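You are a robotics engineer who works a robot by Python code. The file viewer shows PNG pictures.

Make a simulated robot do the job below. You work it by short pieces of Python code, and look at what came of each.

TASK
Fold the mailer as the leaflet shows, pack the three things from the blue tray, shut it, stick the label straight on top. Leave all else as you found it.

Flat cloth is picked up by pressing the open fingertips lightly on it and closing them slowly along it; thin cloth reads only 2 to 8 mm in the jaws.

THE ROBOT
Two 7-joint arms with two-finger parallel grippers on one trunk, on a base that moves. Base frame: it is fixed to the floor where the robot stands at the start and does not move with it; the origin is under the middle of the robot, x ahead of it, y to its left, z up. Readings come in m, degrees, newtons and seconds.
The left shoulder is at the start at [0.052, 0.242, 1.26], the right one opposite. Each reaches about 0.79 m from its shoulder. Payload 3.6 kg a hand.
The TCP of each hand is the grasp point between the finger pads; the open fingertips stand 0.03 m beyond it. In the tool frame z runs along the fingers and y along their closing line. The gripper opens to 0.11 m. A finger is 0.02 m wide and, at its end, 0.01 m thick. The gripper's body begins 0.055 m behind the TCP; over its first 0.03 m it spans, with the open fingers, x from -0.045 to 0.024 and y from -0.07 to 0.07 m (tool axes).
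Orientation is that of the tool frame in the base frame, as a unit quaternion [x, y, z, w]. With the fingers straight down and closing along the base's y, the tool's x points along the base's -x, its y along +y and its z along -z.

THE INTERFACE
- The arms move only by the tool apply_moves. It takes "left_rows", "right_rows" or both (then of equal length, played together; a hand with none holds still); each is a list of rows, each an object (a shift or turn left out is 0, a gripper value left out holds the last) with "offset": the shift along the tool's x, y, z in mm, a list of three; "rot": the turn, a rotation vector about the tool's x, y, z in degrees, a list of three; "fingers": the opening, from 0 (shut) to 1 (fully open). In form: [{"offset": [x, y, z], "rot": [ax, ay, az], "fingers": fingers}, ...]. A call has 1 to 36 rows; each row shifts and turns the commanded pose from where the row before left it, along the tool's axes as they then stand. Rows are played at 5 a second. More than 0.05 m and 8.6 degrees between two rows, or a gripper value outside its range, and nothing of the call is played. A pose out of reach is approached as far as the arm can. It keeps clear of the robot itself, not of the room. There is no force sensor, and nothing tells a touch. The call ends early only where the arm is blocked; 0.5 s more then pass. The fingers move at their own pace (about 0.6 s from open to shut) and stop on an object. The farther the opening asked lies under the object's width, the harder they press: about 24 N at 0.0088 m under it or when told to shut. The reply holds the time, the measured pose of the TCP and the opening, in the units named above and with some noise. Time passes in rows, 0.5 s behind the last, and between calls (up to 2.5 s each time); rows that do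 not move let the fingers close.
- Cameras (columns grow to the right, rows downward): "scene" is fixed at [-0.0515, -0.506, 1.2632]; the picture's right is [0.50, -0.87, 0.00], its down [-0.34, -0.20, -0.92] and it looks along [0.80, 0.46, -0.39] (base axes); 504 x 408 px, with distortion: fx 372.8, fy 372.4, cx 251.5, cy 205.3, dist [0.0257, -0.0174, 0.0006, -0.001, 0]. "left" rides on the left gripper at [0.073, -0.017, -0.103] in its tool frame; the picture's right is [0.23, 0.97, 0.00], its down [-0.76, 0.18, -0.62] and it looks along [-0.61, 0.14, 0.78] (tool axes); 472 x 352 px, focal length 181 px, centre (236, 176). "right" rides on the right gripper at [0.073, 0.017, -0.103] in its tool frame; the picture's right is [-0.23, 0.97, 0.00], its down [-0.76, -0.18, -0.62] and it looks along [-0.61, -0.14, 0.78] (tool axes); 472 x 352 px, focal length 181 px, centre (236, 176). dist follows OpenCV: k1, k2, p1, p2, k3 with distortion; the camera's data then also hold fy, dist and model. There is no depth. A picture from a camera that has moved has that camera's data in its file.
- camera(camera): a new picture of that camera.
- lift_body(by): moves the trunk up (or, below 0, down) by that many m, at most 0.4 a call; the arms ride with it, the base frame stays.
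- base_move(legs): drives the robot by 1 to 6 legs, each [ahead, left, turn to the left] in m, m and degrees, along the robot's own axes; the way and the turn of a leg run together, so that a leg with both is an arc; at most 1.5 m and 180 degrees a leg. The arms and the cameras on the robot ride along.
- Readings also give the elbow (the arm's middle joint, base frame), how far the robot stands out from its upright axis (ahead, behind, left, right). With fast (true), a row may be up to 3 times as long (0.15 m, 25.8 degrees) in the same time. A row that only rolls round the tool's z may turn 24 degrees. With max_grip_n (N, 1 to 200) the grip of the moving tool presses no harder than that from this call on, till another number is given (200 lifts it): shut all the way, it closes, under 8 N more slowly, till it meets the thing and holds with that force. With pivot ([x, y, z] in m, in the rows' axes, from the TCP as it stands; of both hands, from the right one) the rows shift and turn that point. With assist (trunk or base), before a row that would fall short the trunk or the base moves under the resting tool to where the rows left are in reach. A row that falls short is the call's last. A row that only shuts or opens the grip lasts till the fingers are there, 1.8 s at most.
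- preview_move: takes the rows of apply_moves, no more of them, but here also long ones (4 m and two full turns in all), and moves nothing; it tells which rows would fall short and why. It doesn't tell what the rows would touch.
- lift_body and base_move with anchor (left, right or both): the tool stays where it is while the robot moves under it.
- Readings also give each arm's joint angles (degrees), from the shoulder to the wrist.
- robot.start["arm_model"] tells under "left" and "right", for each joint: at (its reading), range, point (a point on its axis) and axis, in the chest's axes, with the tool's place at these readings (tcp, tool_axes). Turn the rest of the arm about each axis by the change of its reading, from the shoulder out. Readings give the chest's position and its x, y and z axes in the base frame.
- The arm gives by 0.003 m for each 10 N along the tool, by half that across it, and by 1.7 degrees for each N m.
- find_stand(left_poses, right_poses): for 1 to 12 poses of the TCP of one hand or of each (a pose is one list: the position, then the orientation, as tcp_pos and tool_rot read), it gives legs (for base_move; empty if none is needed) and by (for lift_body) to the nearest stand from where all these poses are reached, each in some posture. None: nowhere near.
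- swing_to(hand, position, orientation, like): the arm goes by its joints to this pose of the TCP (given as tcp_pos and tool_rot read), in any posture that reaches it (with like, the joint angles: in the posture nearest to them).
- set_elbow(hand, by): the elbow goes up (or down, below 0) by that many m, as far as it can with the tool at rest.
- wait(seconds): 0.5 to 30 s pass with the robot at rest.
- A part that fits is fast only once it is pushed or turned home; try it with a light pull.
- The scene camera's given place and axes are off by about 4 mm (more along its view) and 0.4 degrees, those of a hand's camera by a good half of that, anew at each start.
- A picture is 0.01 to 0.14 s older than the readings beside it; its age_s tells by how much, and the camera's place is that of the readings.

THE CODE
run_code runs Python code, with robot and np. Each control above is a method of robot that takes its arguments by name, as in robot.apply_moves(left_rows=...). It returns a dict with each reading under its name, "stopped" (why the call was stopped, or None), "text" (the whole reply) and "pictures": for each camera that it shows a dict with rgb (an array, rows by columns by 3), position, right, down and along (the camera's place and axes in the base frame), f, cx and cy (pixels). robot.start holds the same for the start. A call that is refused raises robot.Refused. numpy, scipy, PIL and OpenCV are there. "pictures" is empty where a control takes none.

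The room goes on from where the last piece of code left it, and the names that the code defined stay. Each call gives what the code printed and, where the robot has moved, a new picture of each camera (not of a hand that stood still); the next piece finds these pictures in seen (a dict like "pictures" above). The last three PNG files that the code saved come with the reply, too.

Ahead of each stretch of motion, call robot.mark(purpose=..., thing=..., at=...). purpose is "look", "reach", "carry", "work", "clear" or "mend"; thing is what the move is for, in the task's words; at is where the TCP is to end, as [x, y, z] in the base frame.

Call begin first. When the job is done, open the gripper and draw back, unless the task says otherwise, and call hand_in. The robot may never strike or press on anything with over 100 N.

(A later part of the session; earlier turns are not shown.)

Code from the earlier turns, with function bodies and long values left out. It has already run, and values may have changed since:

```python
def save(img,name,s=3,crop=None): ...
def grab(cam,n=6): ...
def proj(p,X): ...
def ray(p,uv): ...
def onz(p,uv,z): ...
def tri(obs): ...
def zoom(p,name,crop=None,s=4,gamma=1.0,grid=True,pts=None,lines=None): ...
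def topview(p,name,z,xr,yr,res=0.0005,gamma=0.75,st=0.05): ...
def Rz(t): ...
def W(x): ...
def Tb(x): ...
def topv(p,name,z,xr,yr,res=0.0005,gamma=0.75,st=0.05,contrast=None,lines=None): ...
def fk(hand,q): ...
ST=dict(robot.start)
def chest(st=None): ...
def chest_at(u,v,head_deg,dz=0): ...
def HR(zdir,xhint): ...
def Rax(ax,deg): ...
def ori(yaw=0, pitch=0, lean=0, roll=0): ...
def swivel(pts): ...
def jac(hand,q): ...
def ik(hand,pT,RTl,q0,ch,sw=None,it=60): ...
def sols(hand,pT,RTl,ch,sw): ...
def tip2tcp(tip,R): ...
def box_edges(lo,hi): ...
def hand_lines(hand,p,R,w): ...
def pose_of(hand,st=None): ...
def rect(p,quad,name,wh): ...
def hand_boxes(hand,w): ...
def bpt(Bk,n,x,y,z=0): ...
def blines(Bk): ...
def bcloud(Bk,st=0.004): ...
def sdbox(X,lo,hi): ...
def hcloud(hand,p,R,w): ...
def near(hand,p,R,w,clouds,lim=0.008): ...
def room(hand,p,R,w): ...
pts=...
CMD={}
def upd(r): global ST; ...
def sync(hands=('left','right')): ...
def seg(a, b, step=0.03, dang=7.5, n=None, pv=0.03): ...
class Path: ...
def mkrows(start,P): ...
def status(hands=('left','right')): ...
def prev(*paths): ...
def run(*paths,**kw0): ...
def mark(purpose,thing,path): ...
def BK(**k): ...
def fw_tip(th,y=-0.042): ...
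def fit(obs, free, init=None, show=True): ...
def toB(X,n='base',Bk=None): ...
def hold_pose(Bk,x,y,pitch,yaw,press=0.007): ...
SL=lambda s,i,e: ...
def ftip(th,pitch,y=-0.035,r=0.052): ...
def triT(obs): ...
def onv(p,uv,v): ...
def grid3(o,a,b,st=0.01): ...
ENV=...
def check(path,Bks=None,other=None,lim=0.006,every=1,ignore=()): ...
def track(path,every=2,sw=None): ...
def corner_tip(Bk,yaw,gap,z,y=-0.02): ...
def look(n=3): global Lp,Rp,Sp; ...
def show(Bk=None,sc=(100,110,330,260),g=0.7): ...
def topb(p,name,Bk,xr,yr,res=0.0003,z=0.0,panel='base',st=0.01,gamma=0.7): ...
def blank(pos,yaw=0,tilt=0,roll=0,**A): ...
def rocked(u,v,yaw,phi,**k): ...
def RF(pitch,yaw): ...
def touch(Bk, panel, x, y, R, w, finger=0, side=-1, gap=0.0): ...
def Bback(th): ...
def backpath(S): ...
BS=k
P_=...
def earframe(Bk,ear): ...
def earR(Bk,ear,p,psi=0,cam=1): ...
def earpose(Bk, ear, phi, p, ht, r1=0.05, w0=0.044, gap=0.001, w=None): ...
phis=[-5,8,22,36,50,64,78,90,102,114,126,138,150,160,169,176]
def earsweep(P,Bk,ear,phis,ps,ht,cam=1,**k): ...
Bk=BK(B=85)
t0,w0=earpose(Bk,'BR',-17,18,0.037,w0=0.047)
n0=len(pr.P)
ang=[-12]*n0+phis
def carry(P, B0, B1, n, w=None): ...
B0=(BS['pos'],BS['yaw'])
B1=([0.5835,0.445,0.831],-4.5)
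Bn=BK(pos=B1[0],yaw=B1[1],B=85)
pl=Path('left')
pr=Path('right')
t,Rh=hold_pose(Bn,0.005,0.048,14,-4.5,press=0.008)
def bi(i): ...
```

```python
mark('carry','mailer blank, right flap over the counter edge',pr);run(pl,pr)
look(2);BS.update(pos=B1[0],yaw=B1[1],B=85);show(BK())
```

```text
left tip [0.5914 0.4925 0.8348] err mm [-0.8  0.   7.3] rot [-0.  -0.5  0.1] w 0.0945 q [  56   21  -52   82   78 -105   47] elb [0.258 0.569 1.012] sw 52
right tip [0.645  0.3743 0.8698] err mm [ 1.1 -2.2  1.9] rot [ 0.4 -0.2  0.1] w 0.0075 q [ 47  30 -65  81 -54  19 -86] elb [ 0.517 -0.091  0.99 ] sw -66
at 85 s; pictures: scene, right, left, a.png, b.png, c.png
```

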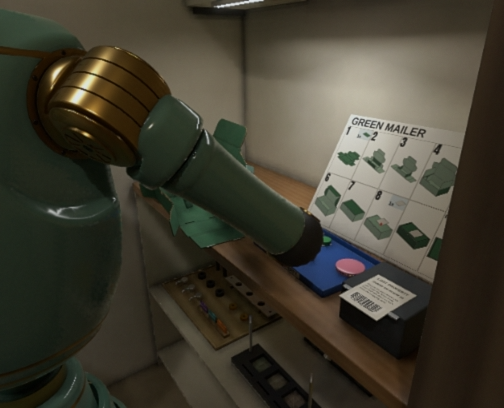

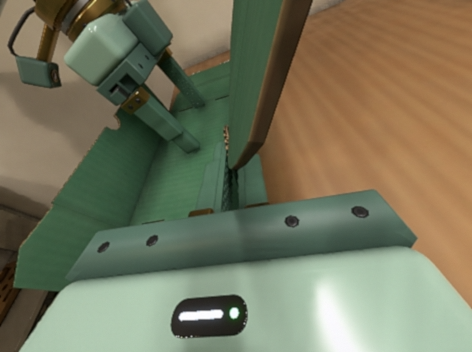

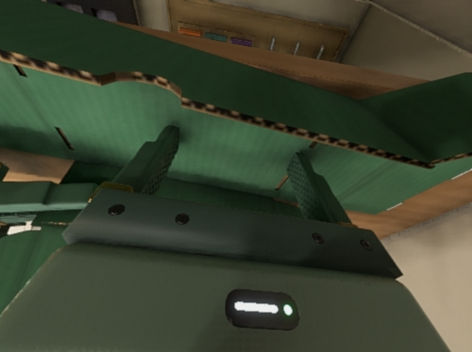

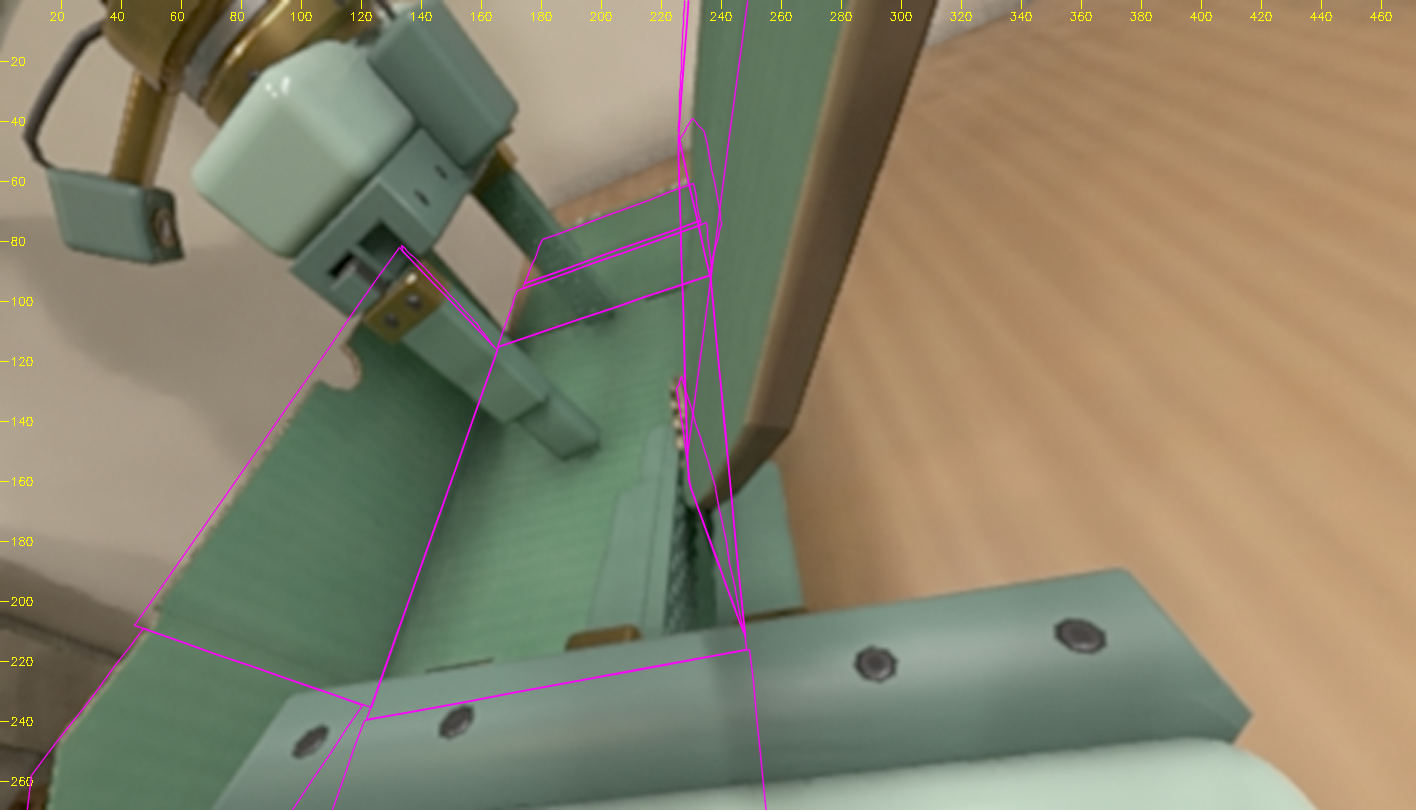

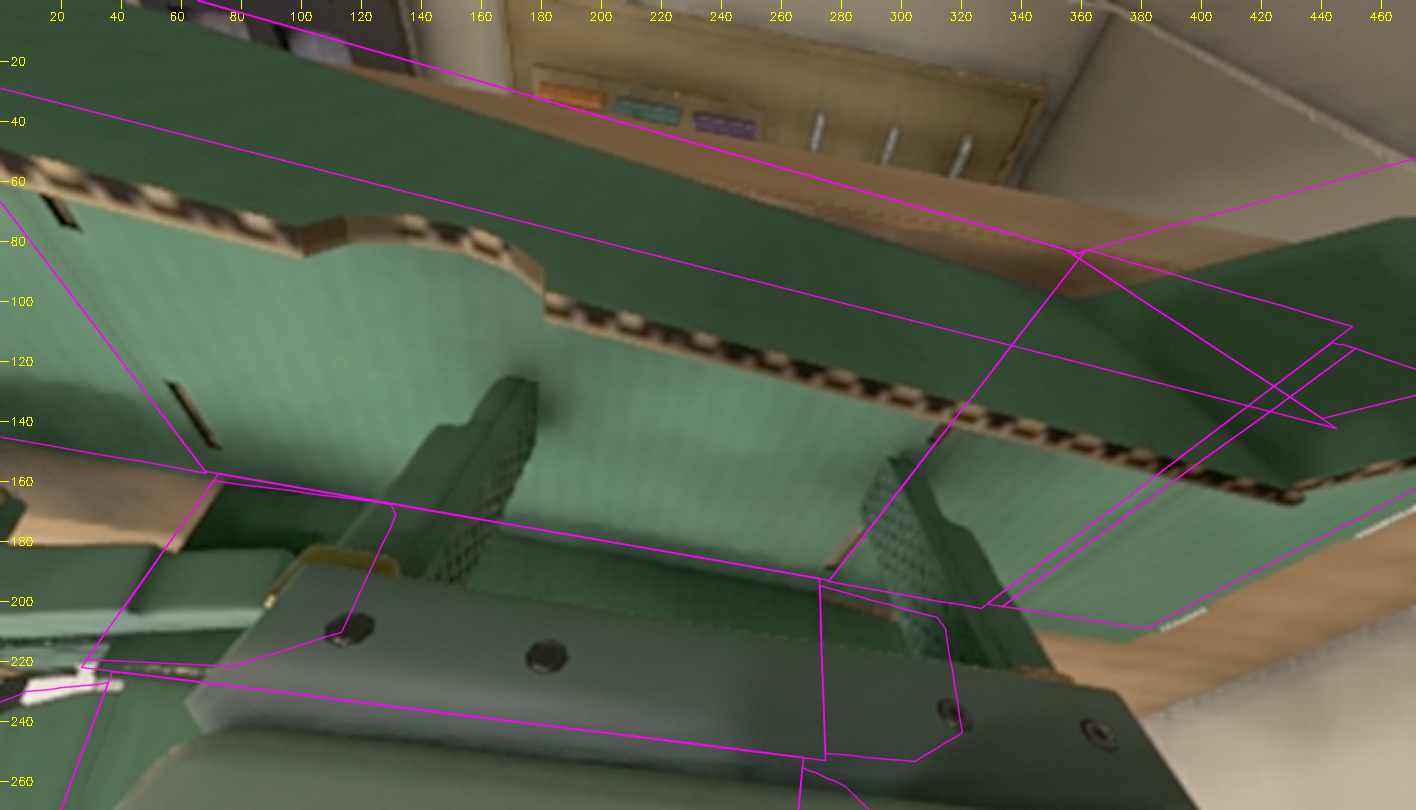

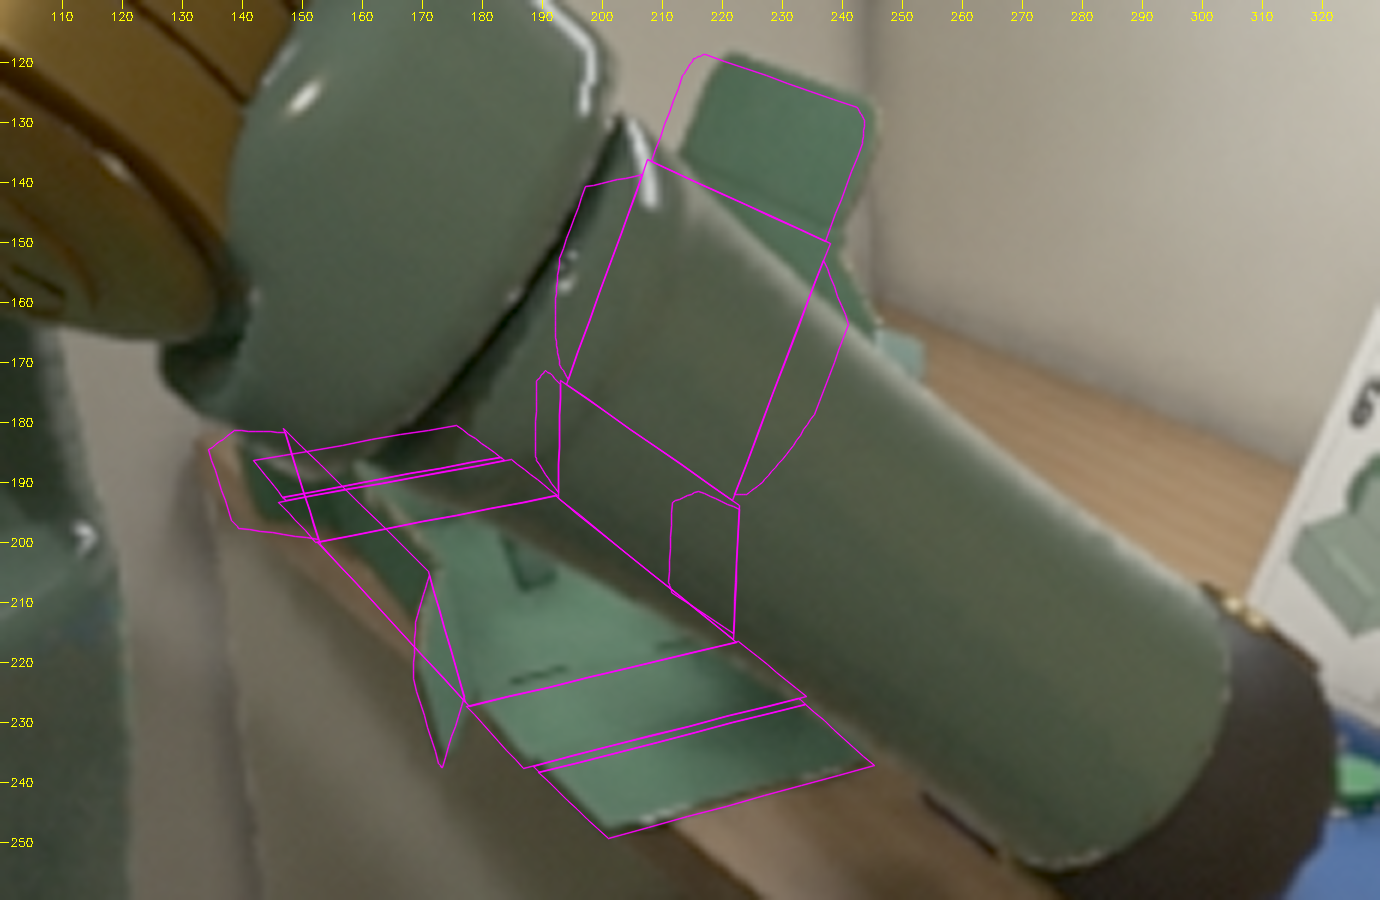

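```python
obs=[(Lp,(24,75.5),'base',-0.021,-0.103,0.0015),(Lp,(56.5,126.5),'base',0.021,-0.103,0.0015),(Lp,(72,148.5),'base',0.047,-0.103,0.0015),
(Lp,(276.5,189),'base',0.047,0.103,0.0015),(Lp,(310.5,146.5),'base',-0.021,0.103,0.0015),(Lp,(432,165),'FL',0,0.0645),(Lp,(360,98),'F',0,-0.105,-0.0015),
(Rp,(50,208.5),'FR',0,-0.0645),(Rp,(142,223),'base',-0.047,-0.103,0.0015),(Rp,(164,219.5),'base',-0.021,-0.103,0.0015)]
k=fit(obs,['u','v','yaw','F'])
BS.update(k);show(BK())
```

```text
{'u': np.float64(589.7), 'v': np.float64(450.3), 'yaw': np.float64(-6.4), 'F': np.float64(80.4)} res [ -1.9  -0.6   0.    0.5  -0.9   0.6   0.9   1.1   2.5   1.2  -0.2  -1.4  -3.7  -0.4   5.1 -10.2  -0.3  -0.4   0.1  -0.6]
at 85 s; pictures: a.png, b.png, c.png
```

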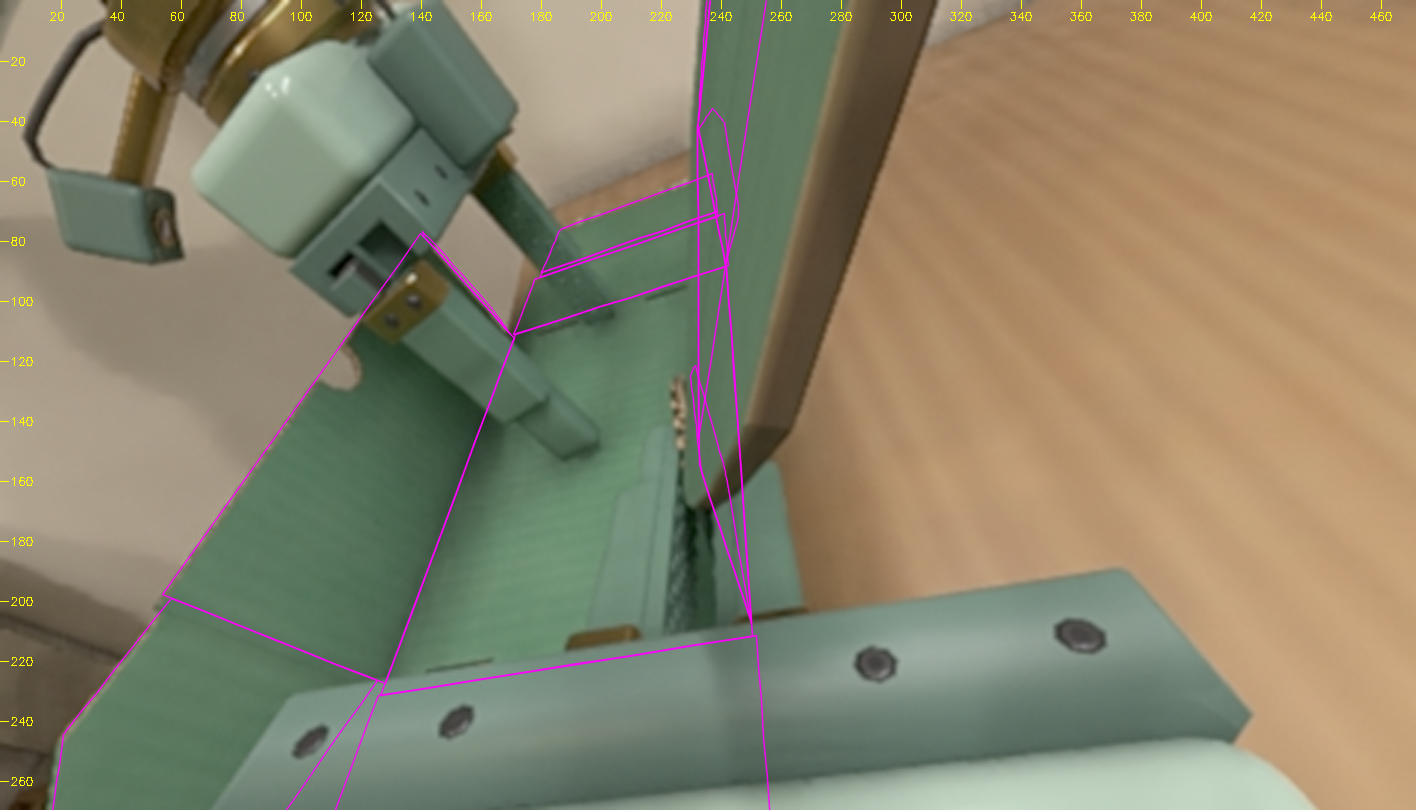

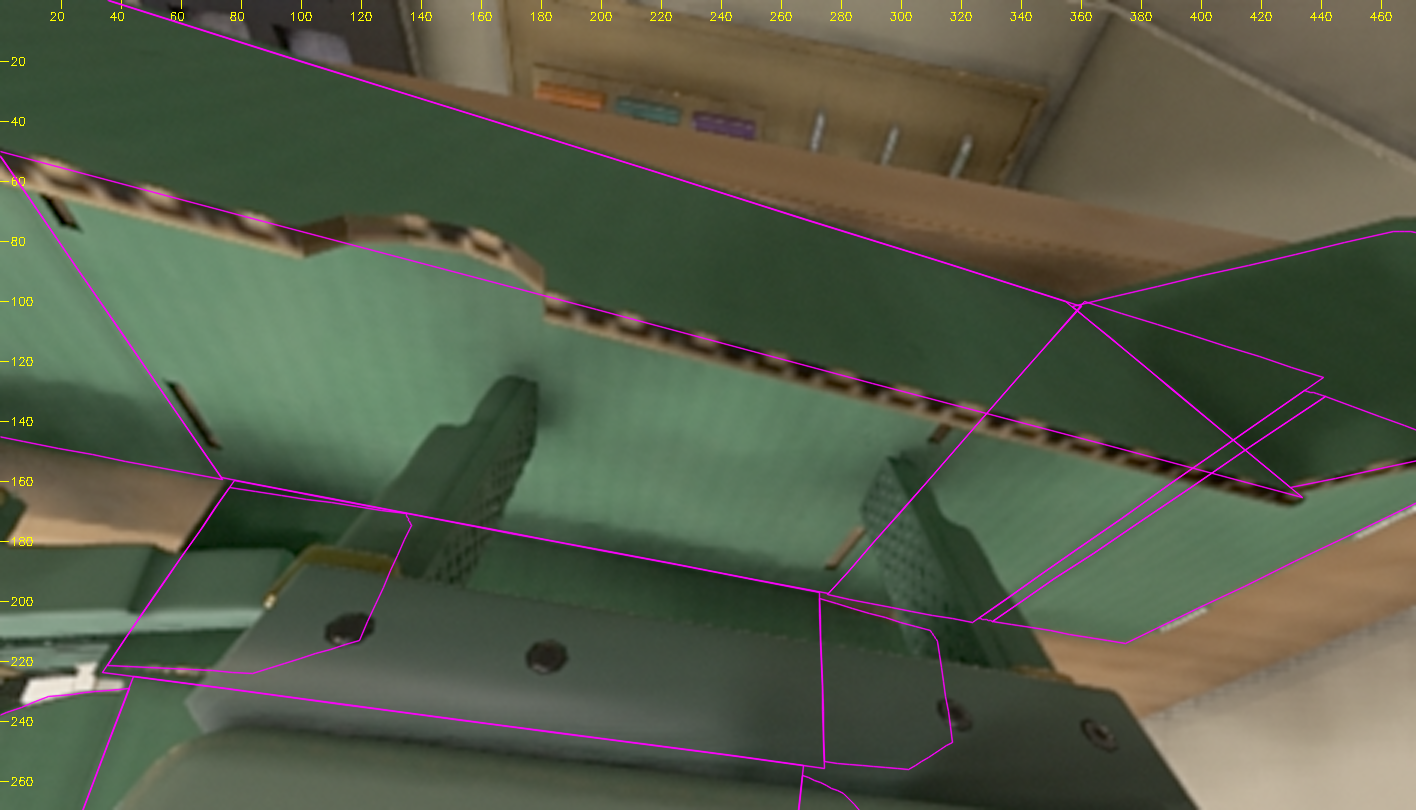

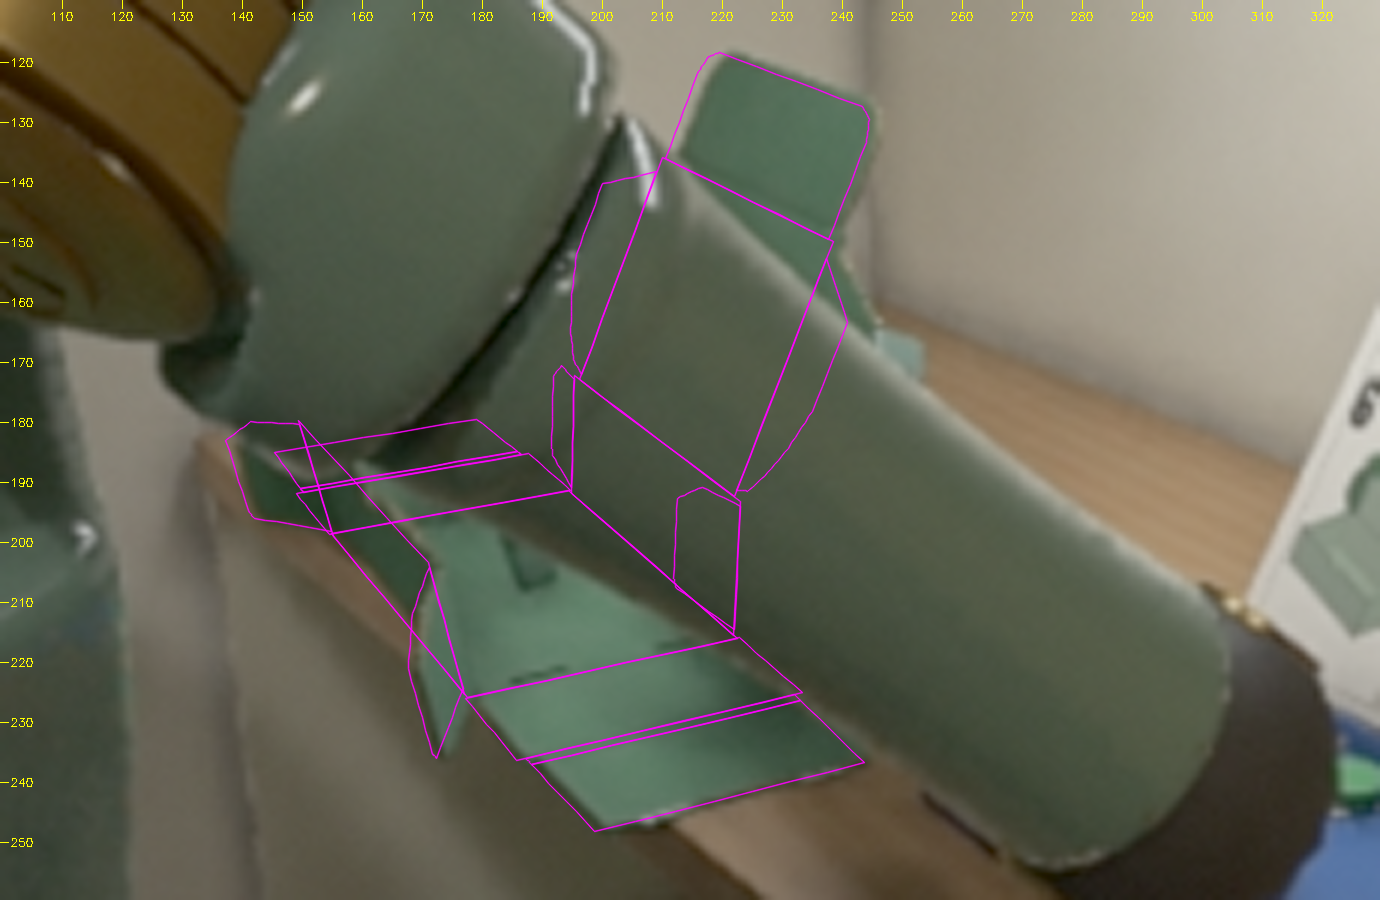

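```python
BS['pos'][1]=0.449
Bk=BK(B=86);Bf=BK(F=84)
print('now',Path('right').tip, earpose(Bk,'BR',173,13,0.037))
def plan(pF,ht=0.03):
    pr=Path('right');ang=[]
    rel=[150,125,100,78]
    earsweep(pr,Bk,'BR',rel,[14,15,17,19],0.037,w0=0.047,r1=0.048,gap=0.003);ang+=[(max(a,90),-30) for a in rel]
    t0,w0=earpose(Bf,'FR',-36,pF,ht,w0=0.047)
    a=bpt(Bk,'base',0.03,-0.17,0.045);b=bpt(Bk,'base',-0.06,-0.185,0.05);c=bpt(Bk,'base',-0.15,-0.185,0.045)
    pr.via([a,b,c,t0],earR(Bf,'FR',pF),w0,n=9);ang+=[(90,-30)]*9
    ph=[-22,-8,8,22,36,50,64,78,90,102,114,126,138,150,160,169,176]
    earsweep(pr,Bf,'FR',ph,pF,ht,w0=0.047);ang+=[(90,a) for a in ph]
    return pr,ang
for pF in (25,40,50):
    pr,ang=plan(pF);track(pr,every=1)
pr,ang=plan(40)
check(pr,lambda i:BK(BR=ang[i][0],FR=ang[i][1],F=81 if ang[i][1]<0 else 84),Path('left'),lim=0.008)
```

```text
now [0.6439 0.3765 0.8679] (array([0.6474, 0.3802, 0.8681]), np.float64(0.009336162640571119))
right ik err 0.150 min [  25.   30.  -83.   85. -164.   15.  -71.] max [ 46.  49. -53. 134. -67.  46.  31.] end [  46.   30.  -77.  109. -164.   34.   23.] elbow vmax -0.092 zmin 0.979
right ik err 0.113 min [  30.   26.  -84.   85. -164.   15.  -71.] max [ 53.  48. -54. 137. -67.  69.  18.] end [  53.   26.  -77.  110. -164.   58.    9.] elbow vmax -0.061 zmin 0.988
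right ik err 0.097 min [  33.   22.  -84.   85. -164.   15.  -71.] max [ 57.  48. -55. 137. -67.  84.  12.] end [  57.   22.  -77.  109. -164.   73.    2.] elbow vmax -0.033 zmin 0.988
right 30 {('tipp', 'B'): (3.6, 1), ('finp', 'B'): (3.5, 0), ('tipp', 'BR'): (3.6, 1), ('finp', 'BR'): (3.5, 0), ('tipm', 'BR'): (1.4, 1), 'table': (11, 0), 'wall': (353, 29), ('tipp', 'FR'): (-1.0, 13), ('finp', 'FR'): (2.9, 29), ('tipm', 'F'): (2.5, 23), ('tipm', 'FR'): (2.5, 23), ('finm', 'F'): (2.5, 24), ('finm', 'FR'): (2.5, 24), ('tipp', 'F'): (4.6, 29), ('finp', 'F'): (4.6, 29)}
at 85 s; pictures: none, as the robot has not moved
```

```python
def S(tip,R,h='right'):
    return sols(h,np.array(tip)-0.03*R[:,2],R)
print(ST['right_joint angles'])
try:
    print(S(t0,earR(Bf,'FR',40)))
except Exception as e: print(e)
```

```text
[47.3, 30.4, -64.8, 81.0, -53.7, 19.4, -85.5]
sols() missing 2 required positional arguments: 'ch' and 'sw'
at 85 s; pictures: none, as the robot has not moved
```

```python
def S(name,tip,R,h='right',sws=(-45,-65,-85)):
    for sw in sws:
        print(name,sw,[(q.round().astype(int).tolist(),pts[3].round(2).tolist()) for q,pts in sols(h,np.array(tip)-0.03*R[:,2],R,chest(),sw)])
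t0,_=earpose(Bf,'FR',-36,40,0.03,w0=0.047);t1,_=earpose(Bf,'FR',175,40,0.03)
S('FRstart',t0,earR(Bf,'FR',40));S('FRend',t1,earR(Bf,'FR',40))
S('flap0',[0.515,0.215,0.825],ori(lean=45,yaw=-6));S('flap1',[0.575,0.33,0.89],ori(lean=50,yaw=-6));S('flap2',[0.578,0.345,0.85],ori(lean=5,yaw=-6))
print([np.round(e,3) for e in ENV['tray'][[0,-1]]])
```

```text
FRstart -45 [([25, 30, -63, 129, 32, -71, -146], [0.43, -0.13, 0.93])]
FRstart -65 [([45, 35, -84, 129, 27, -66, -126], [0.5, -0.12, 0.98])]
FRstart -85 [([66, 33, -105, 129, 21, -64, -105], [0.56, -0.09, 1.05])]
FRend -45 [([37, 20, -58, 110, 44, -67, -156], [0.47, -0.06, 0.94])]
FRend -65 [([52, 26, -77, 110, 41, -58, -140], [0.52, -0.06, 0.99])]
FRend -85 [([70, 27, -97, 110, 34, -50, -121], [0.57, -0.05, 1.06])]
flap0 -45 [([7, 37, -30, 126, -155, 70, -126], [0.38, -0.2, 0.94]), ([7, 37, -30, 126, 64, -70, 92], [0.38, -0.2, 0.94])]
flap0 -65 [([23, 50, -51, 126, -152, 54, -105], [0.45, -0.22, 0.99]), ([23, 50, -51, 126, 56, -54, 104], [0.45, -0.22, 0.99])]
flap0 -85 [([50, 57, -84, 126, -158, 41, -78], [0.51, -0.22, 1.06]), ([49, 57, -83, 126, 44, -41, 122], [0.51, -0.22, 1.06])]
flap1 -45 [([35, 28, -43, 112, -152, 71, -117], [0.48, -0.1, 0.95]), ([35, 28, -43, 112, 67, -71, 102], [0.48, -0.1, 0.95])]
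flap1 -65 [([50, 37, -64, 112, 64, -55, 111], [0.53, -0.12, 1.01]), ([50, 37, -64, 112, -146, 55, -98], [0.53, -0.12, 1.01])]
flap1 -85 [([70, 41, -89, 112, -144, 40, -76], [0.57, -0.12, 1.08]), ([70, 41, -89, 112, 56, -40, 124], [0.57, -0.12, 1.08])]
flap2 -45 [([56, 5, -54, 82, 88, -128, 132], [0.51, 0.05, 1.0])]
flap2 -65 [([67, 10, -71, 82, 95, -112, 132], [0.55, 0.04, 1.05]), ([68, 10, -71, 82, -158, 112, -121], [0.55, 0.04, 1.05])]
flap2 -85 [([80, 13, -89, 82, 101, -95, 130], [0.57, 0.04, 1.1]), ([80, 13, -89, 82, -136, 95, -108], [0.57, 0.04, 1.11])]
[array([0.621, 0.165, 0.83 ]), array([0.79 , 0.04 , 0.858])]
at 85 s; pictures: none, as the robot has not moved
```

```python
for pF in (15,25,40):
    pr,ang=plan(pF);prev(pr)
q=np.array(ST['right_joint angles']);c,C=chest()
pp,RR,pts=fk('right',q);P_=Tb(pts@C.T+c);print(P_.round(3));fa=P_[4]-P_[3];print(fa/np.linalg.norm(fa),CMD['right'][1][:,2])
```

```text
right 30 every row is in reach
right 30 every row is in reach
right 30 every row is in reach
Traceback (most recent call last):
  File "code64", line 4, in <module>
    pp,RR,pts=fk('right',q);P_=Tb(pts@C.T+c);print(P_.round(3));fa=P_[4]-P_[3];print(fa/np.linalg.norm(fa),CMD['right'][1][:,2])
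    ^^^^^^^^^
ValueError: too many values to unpack (expected 3)
at 85 s; pictures: scene
```

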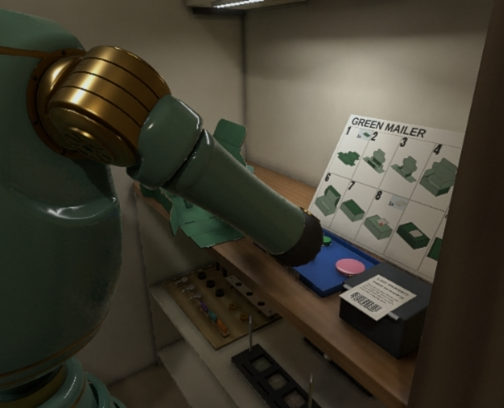

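```python
pr=Path('right')
earsweep(pr,Bk,'BR',[150,125,100,78],[14,15,17,19],0.037,w0=0.047,r1=0.047,gap=0.003)
pF=28
t0,w0=earpose(Bf,'FR',-40,pF,0.03,w0=0.047)
a=bpt(Bk,'base',0.03,-0.175,0.048);b=bpt(Bk,'base',-0.06,-0.19,0.052);c=bpt(Bk,'base',-0.155,-0.195,0.045)
pr.via([a,b,c,t0],earR(Bf,'FR',pF),w0,n=9)
check(pr,lambda i:BK(BR=[150,125,100,90][min(i,3)],F=81),Path('left'),lim=0.008)
mark('reach','front right ear of the mailer',pr);run(pr)
look(2);BS['BR']=90;show(BK())
```

```text
right 13 {('tipp', 'B'): (3.6, 1), ('finp', 'B'): (3.5, 0), ('tipp', 'BR'): (3.6, 1), ('finp', 'BR'): (3.5, 0), ('tipm', 'BR'): (1.6, 0), 'table': (11, 0), 'wall': (376, 0), ('tipp', 'FR'): (7.2, 12), ('finp', 'FR'): (5.3, 12)}
right tip [0.434  0.3216 0.8536] err mm [-0.7 -1.   0.4] rot [ 0.5 -0.   0.1] w 0.0463 q [  69   34 -118  126   -9  -55  -85] elb [ 0.566 -0.087  1.055] sw -94
at 88 s; pictures: scene, right, a.png, b.png, c.png
```

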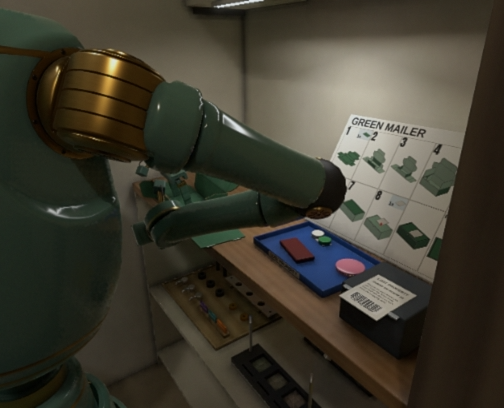

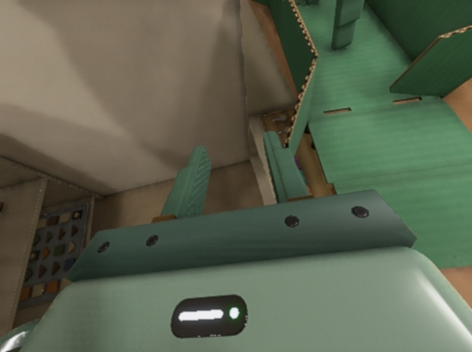

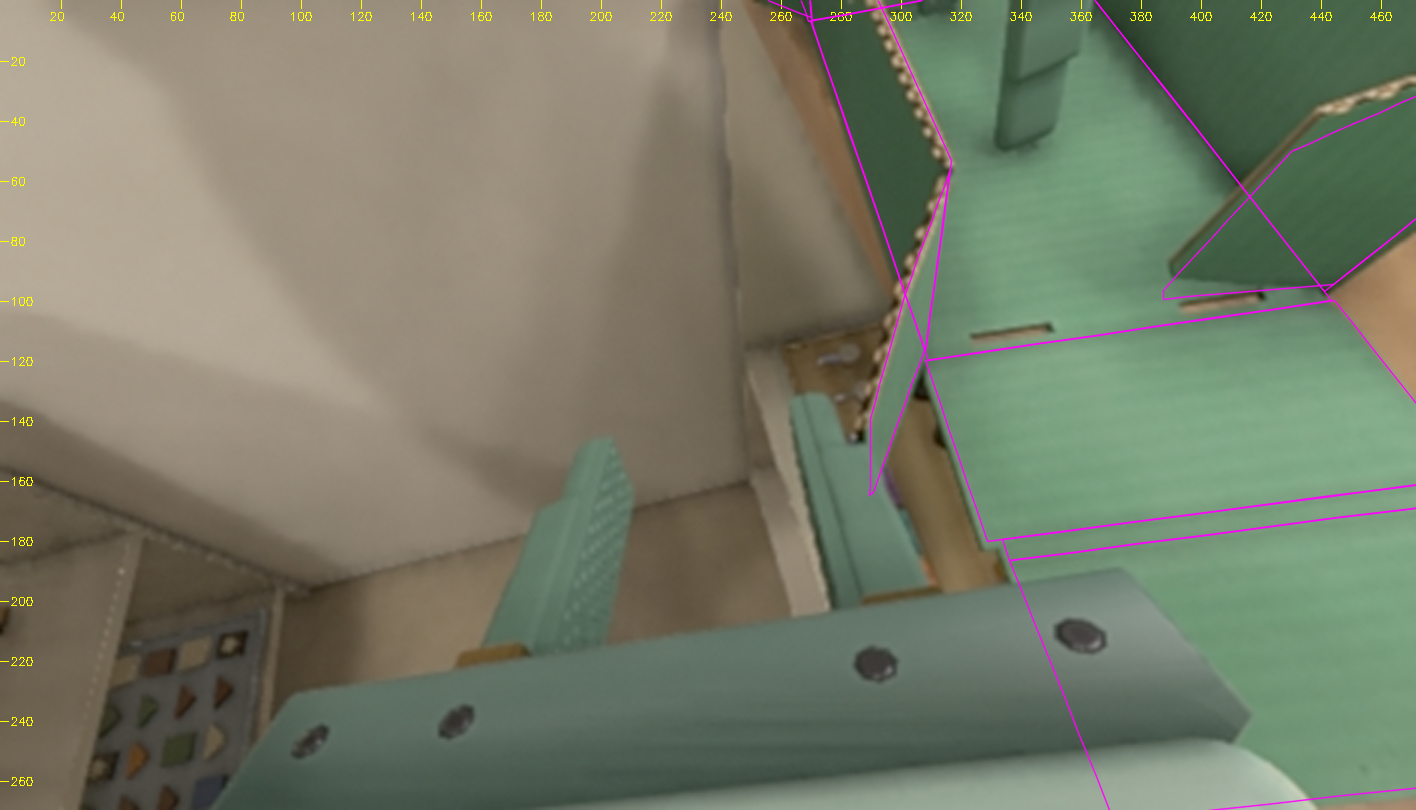

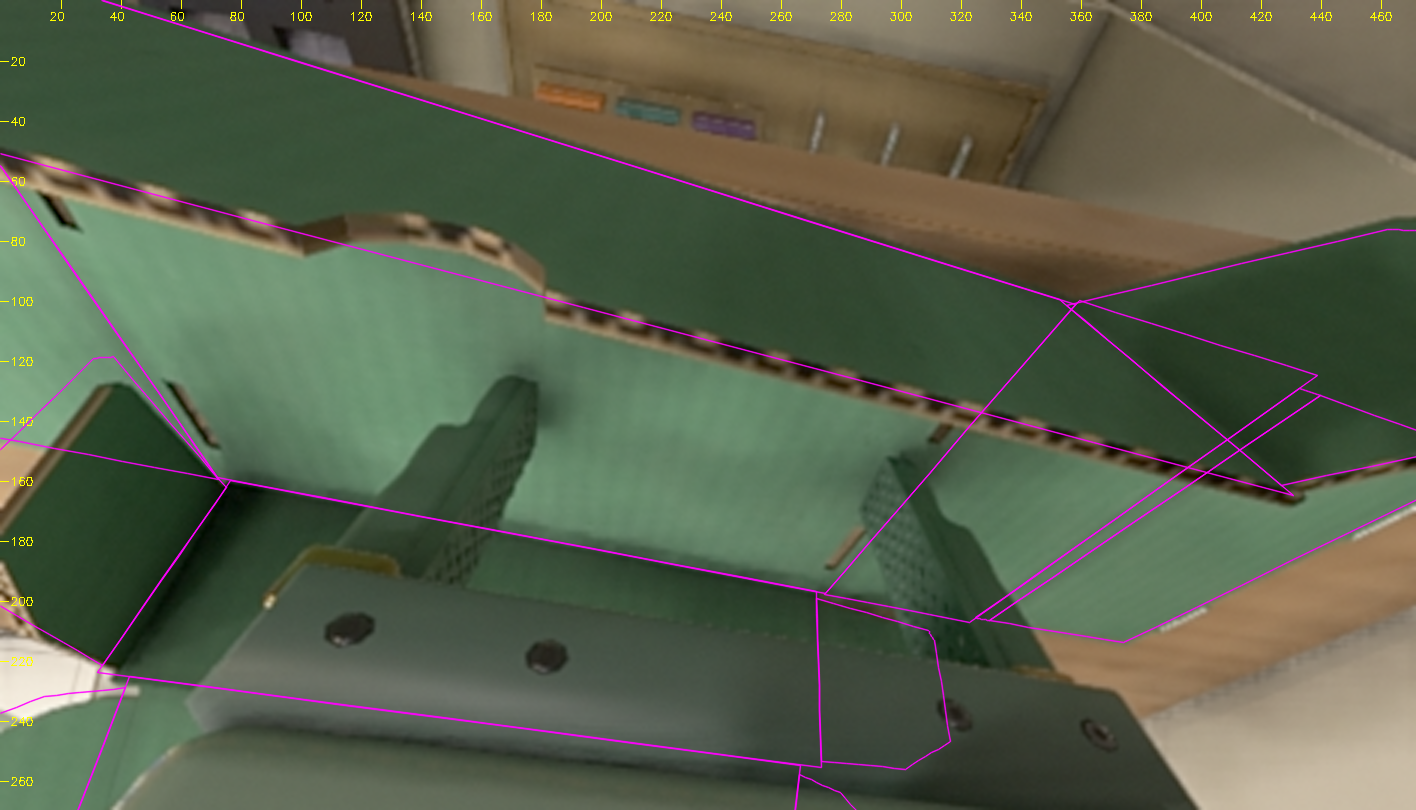

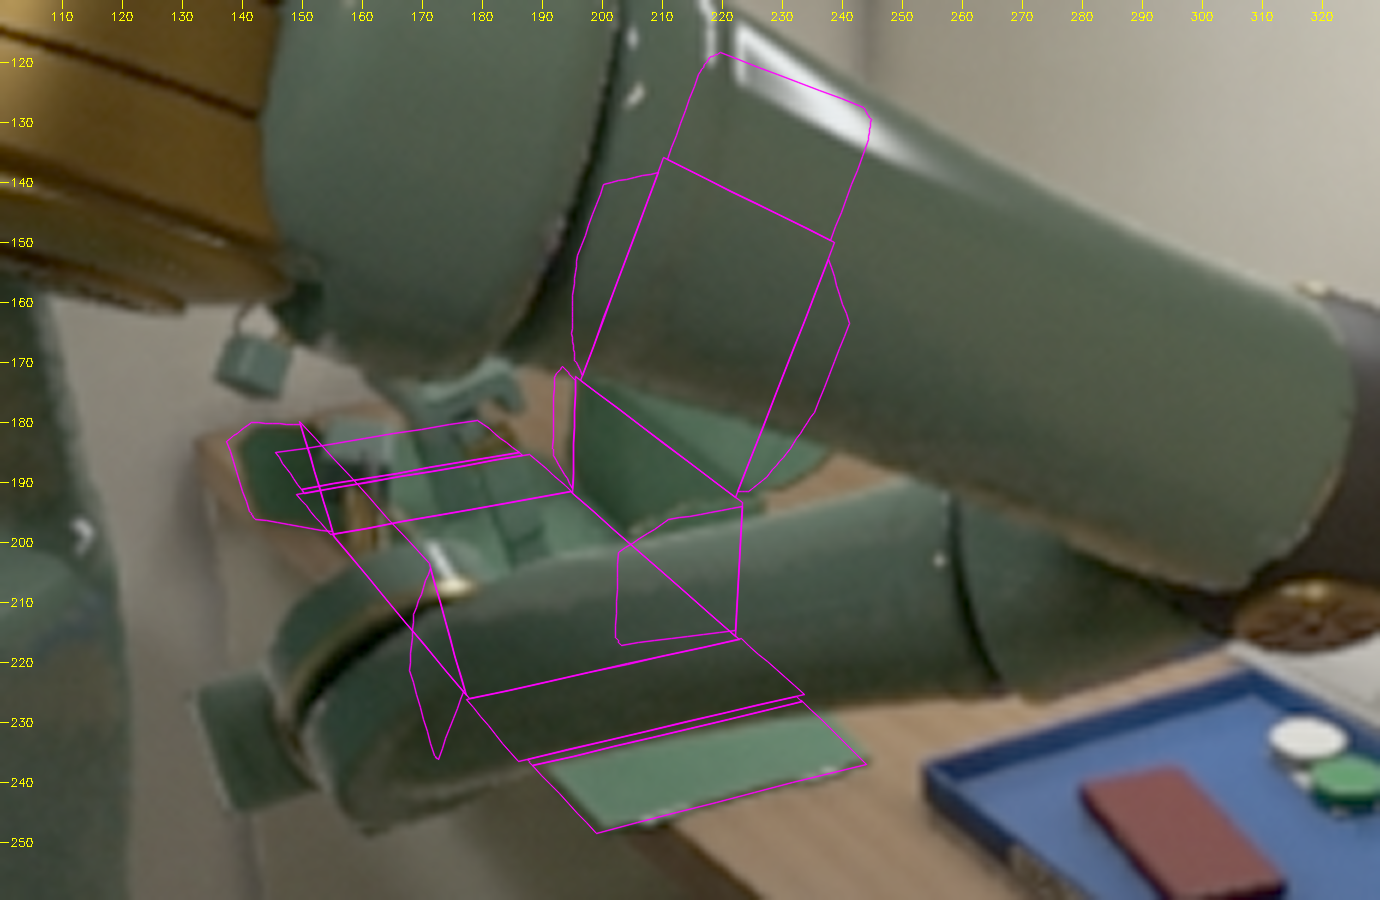

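```python
obs=[(Rp,(323.5,111.5),'base',-0.047,-0.103,0.0015),(Rp,(350.5,108.5),'base',-0.021,-0.103,0.0015),(Rp,(392.5,102.5),'base',0.021,-0.103,0.0015),(Rp,(420.5,98.3),'base',0.047,-0.103,0.0015),
(Rp,(316.5,55),'FR',0,-0.0645),(Rp,(439,36.5),'BR',0.0595,0.048),(Rp,(390,87.5),'BR',0.0595,0.007),(Rp,(327.5,182),'SR',0.066,-0.0655),(Lp,(35,128),'BR',0.0595,0.007)]
k=fit(obs,['u','v','yaw','F','B','BR']);BS.update(k)
Bf=BK(F=84)
pr=Path('right')
ph=[-24,-8,8,22,36,50,64,78,90,102,114,126,138,150,160,169,176]
earsweep(pr,Bf,'FR',ph,pF,0.03,w0=0.047)
check(pr,lambda i:BK(FR=ph[i],F=84),Path('left'),lim=0.008);track(pr);prev(pr)
```

```text
{'u': np.float64(587.9), 'v': np.float64(448.2), 'yaw': np.float64(-6.3), 'F': np.float64(81.6), 'B': np.float64(79.0), 'BR': np.float64(96.6)} res [ 0.5  0.9 -0.  -0.1  1.5 -0.6  0.9 -0.5  0.1  0.3 -0.2 -0.6 -0.7 -1.4 -0.3 -0.6 -0.7 -1.4]
right 17 {('tipp', 'FR'): (1.4, 0), 'table': (24, 13), 'wall': (354, 16), ('tipm', 'F'): (2.5, 10), ('tipm', 'FR'): (2.5, 10), ('finm', 'F'): (2.5, 11), ('finm', 'FR'): (2.5, 11), ('finp', 'FR'): (2.9, 16), ('tipp', 'F'): (4.6, 16), ('finp', 'F'): (4.6, 16)}
right ik err 0.000 min [  68.   28. -116.  109.  -10.  -52.  -99.] max [  73.   43. -107.  127.    0.  -34.  -87.] end [  73.   28. -108.  109.    0.  -38.  -95.] elbow vmax -0.053 zmin 1.060
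right 17 every row is in reach
at 88 s; pictures: scene
```

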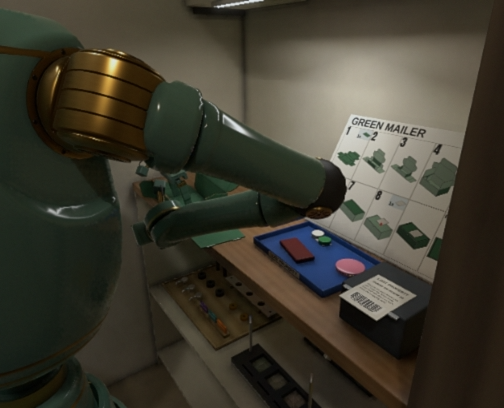

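```python
pr.hold(3)
mark('work','front right ear of the mailer',pr);run(pr)
look(2);show(BK(FR=174,F=84))
```

```text
right tip [0.5166 0.3895 0.8615] err mm [ 1.9 -2.3  0.6] rot [ 0.1 -0.3 -0.1] w 0.0086 q [  80   26 -116  109   -5  -40  -83] elb [ 0.582 -0.04   1.098] sw -103
at 93 s; pictures: scene, right, a.png, b.png, c.png
```

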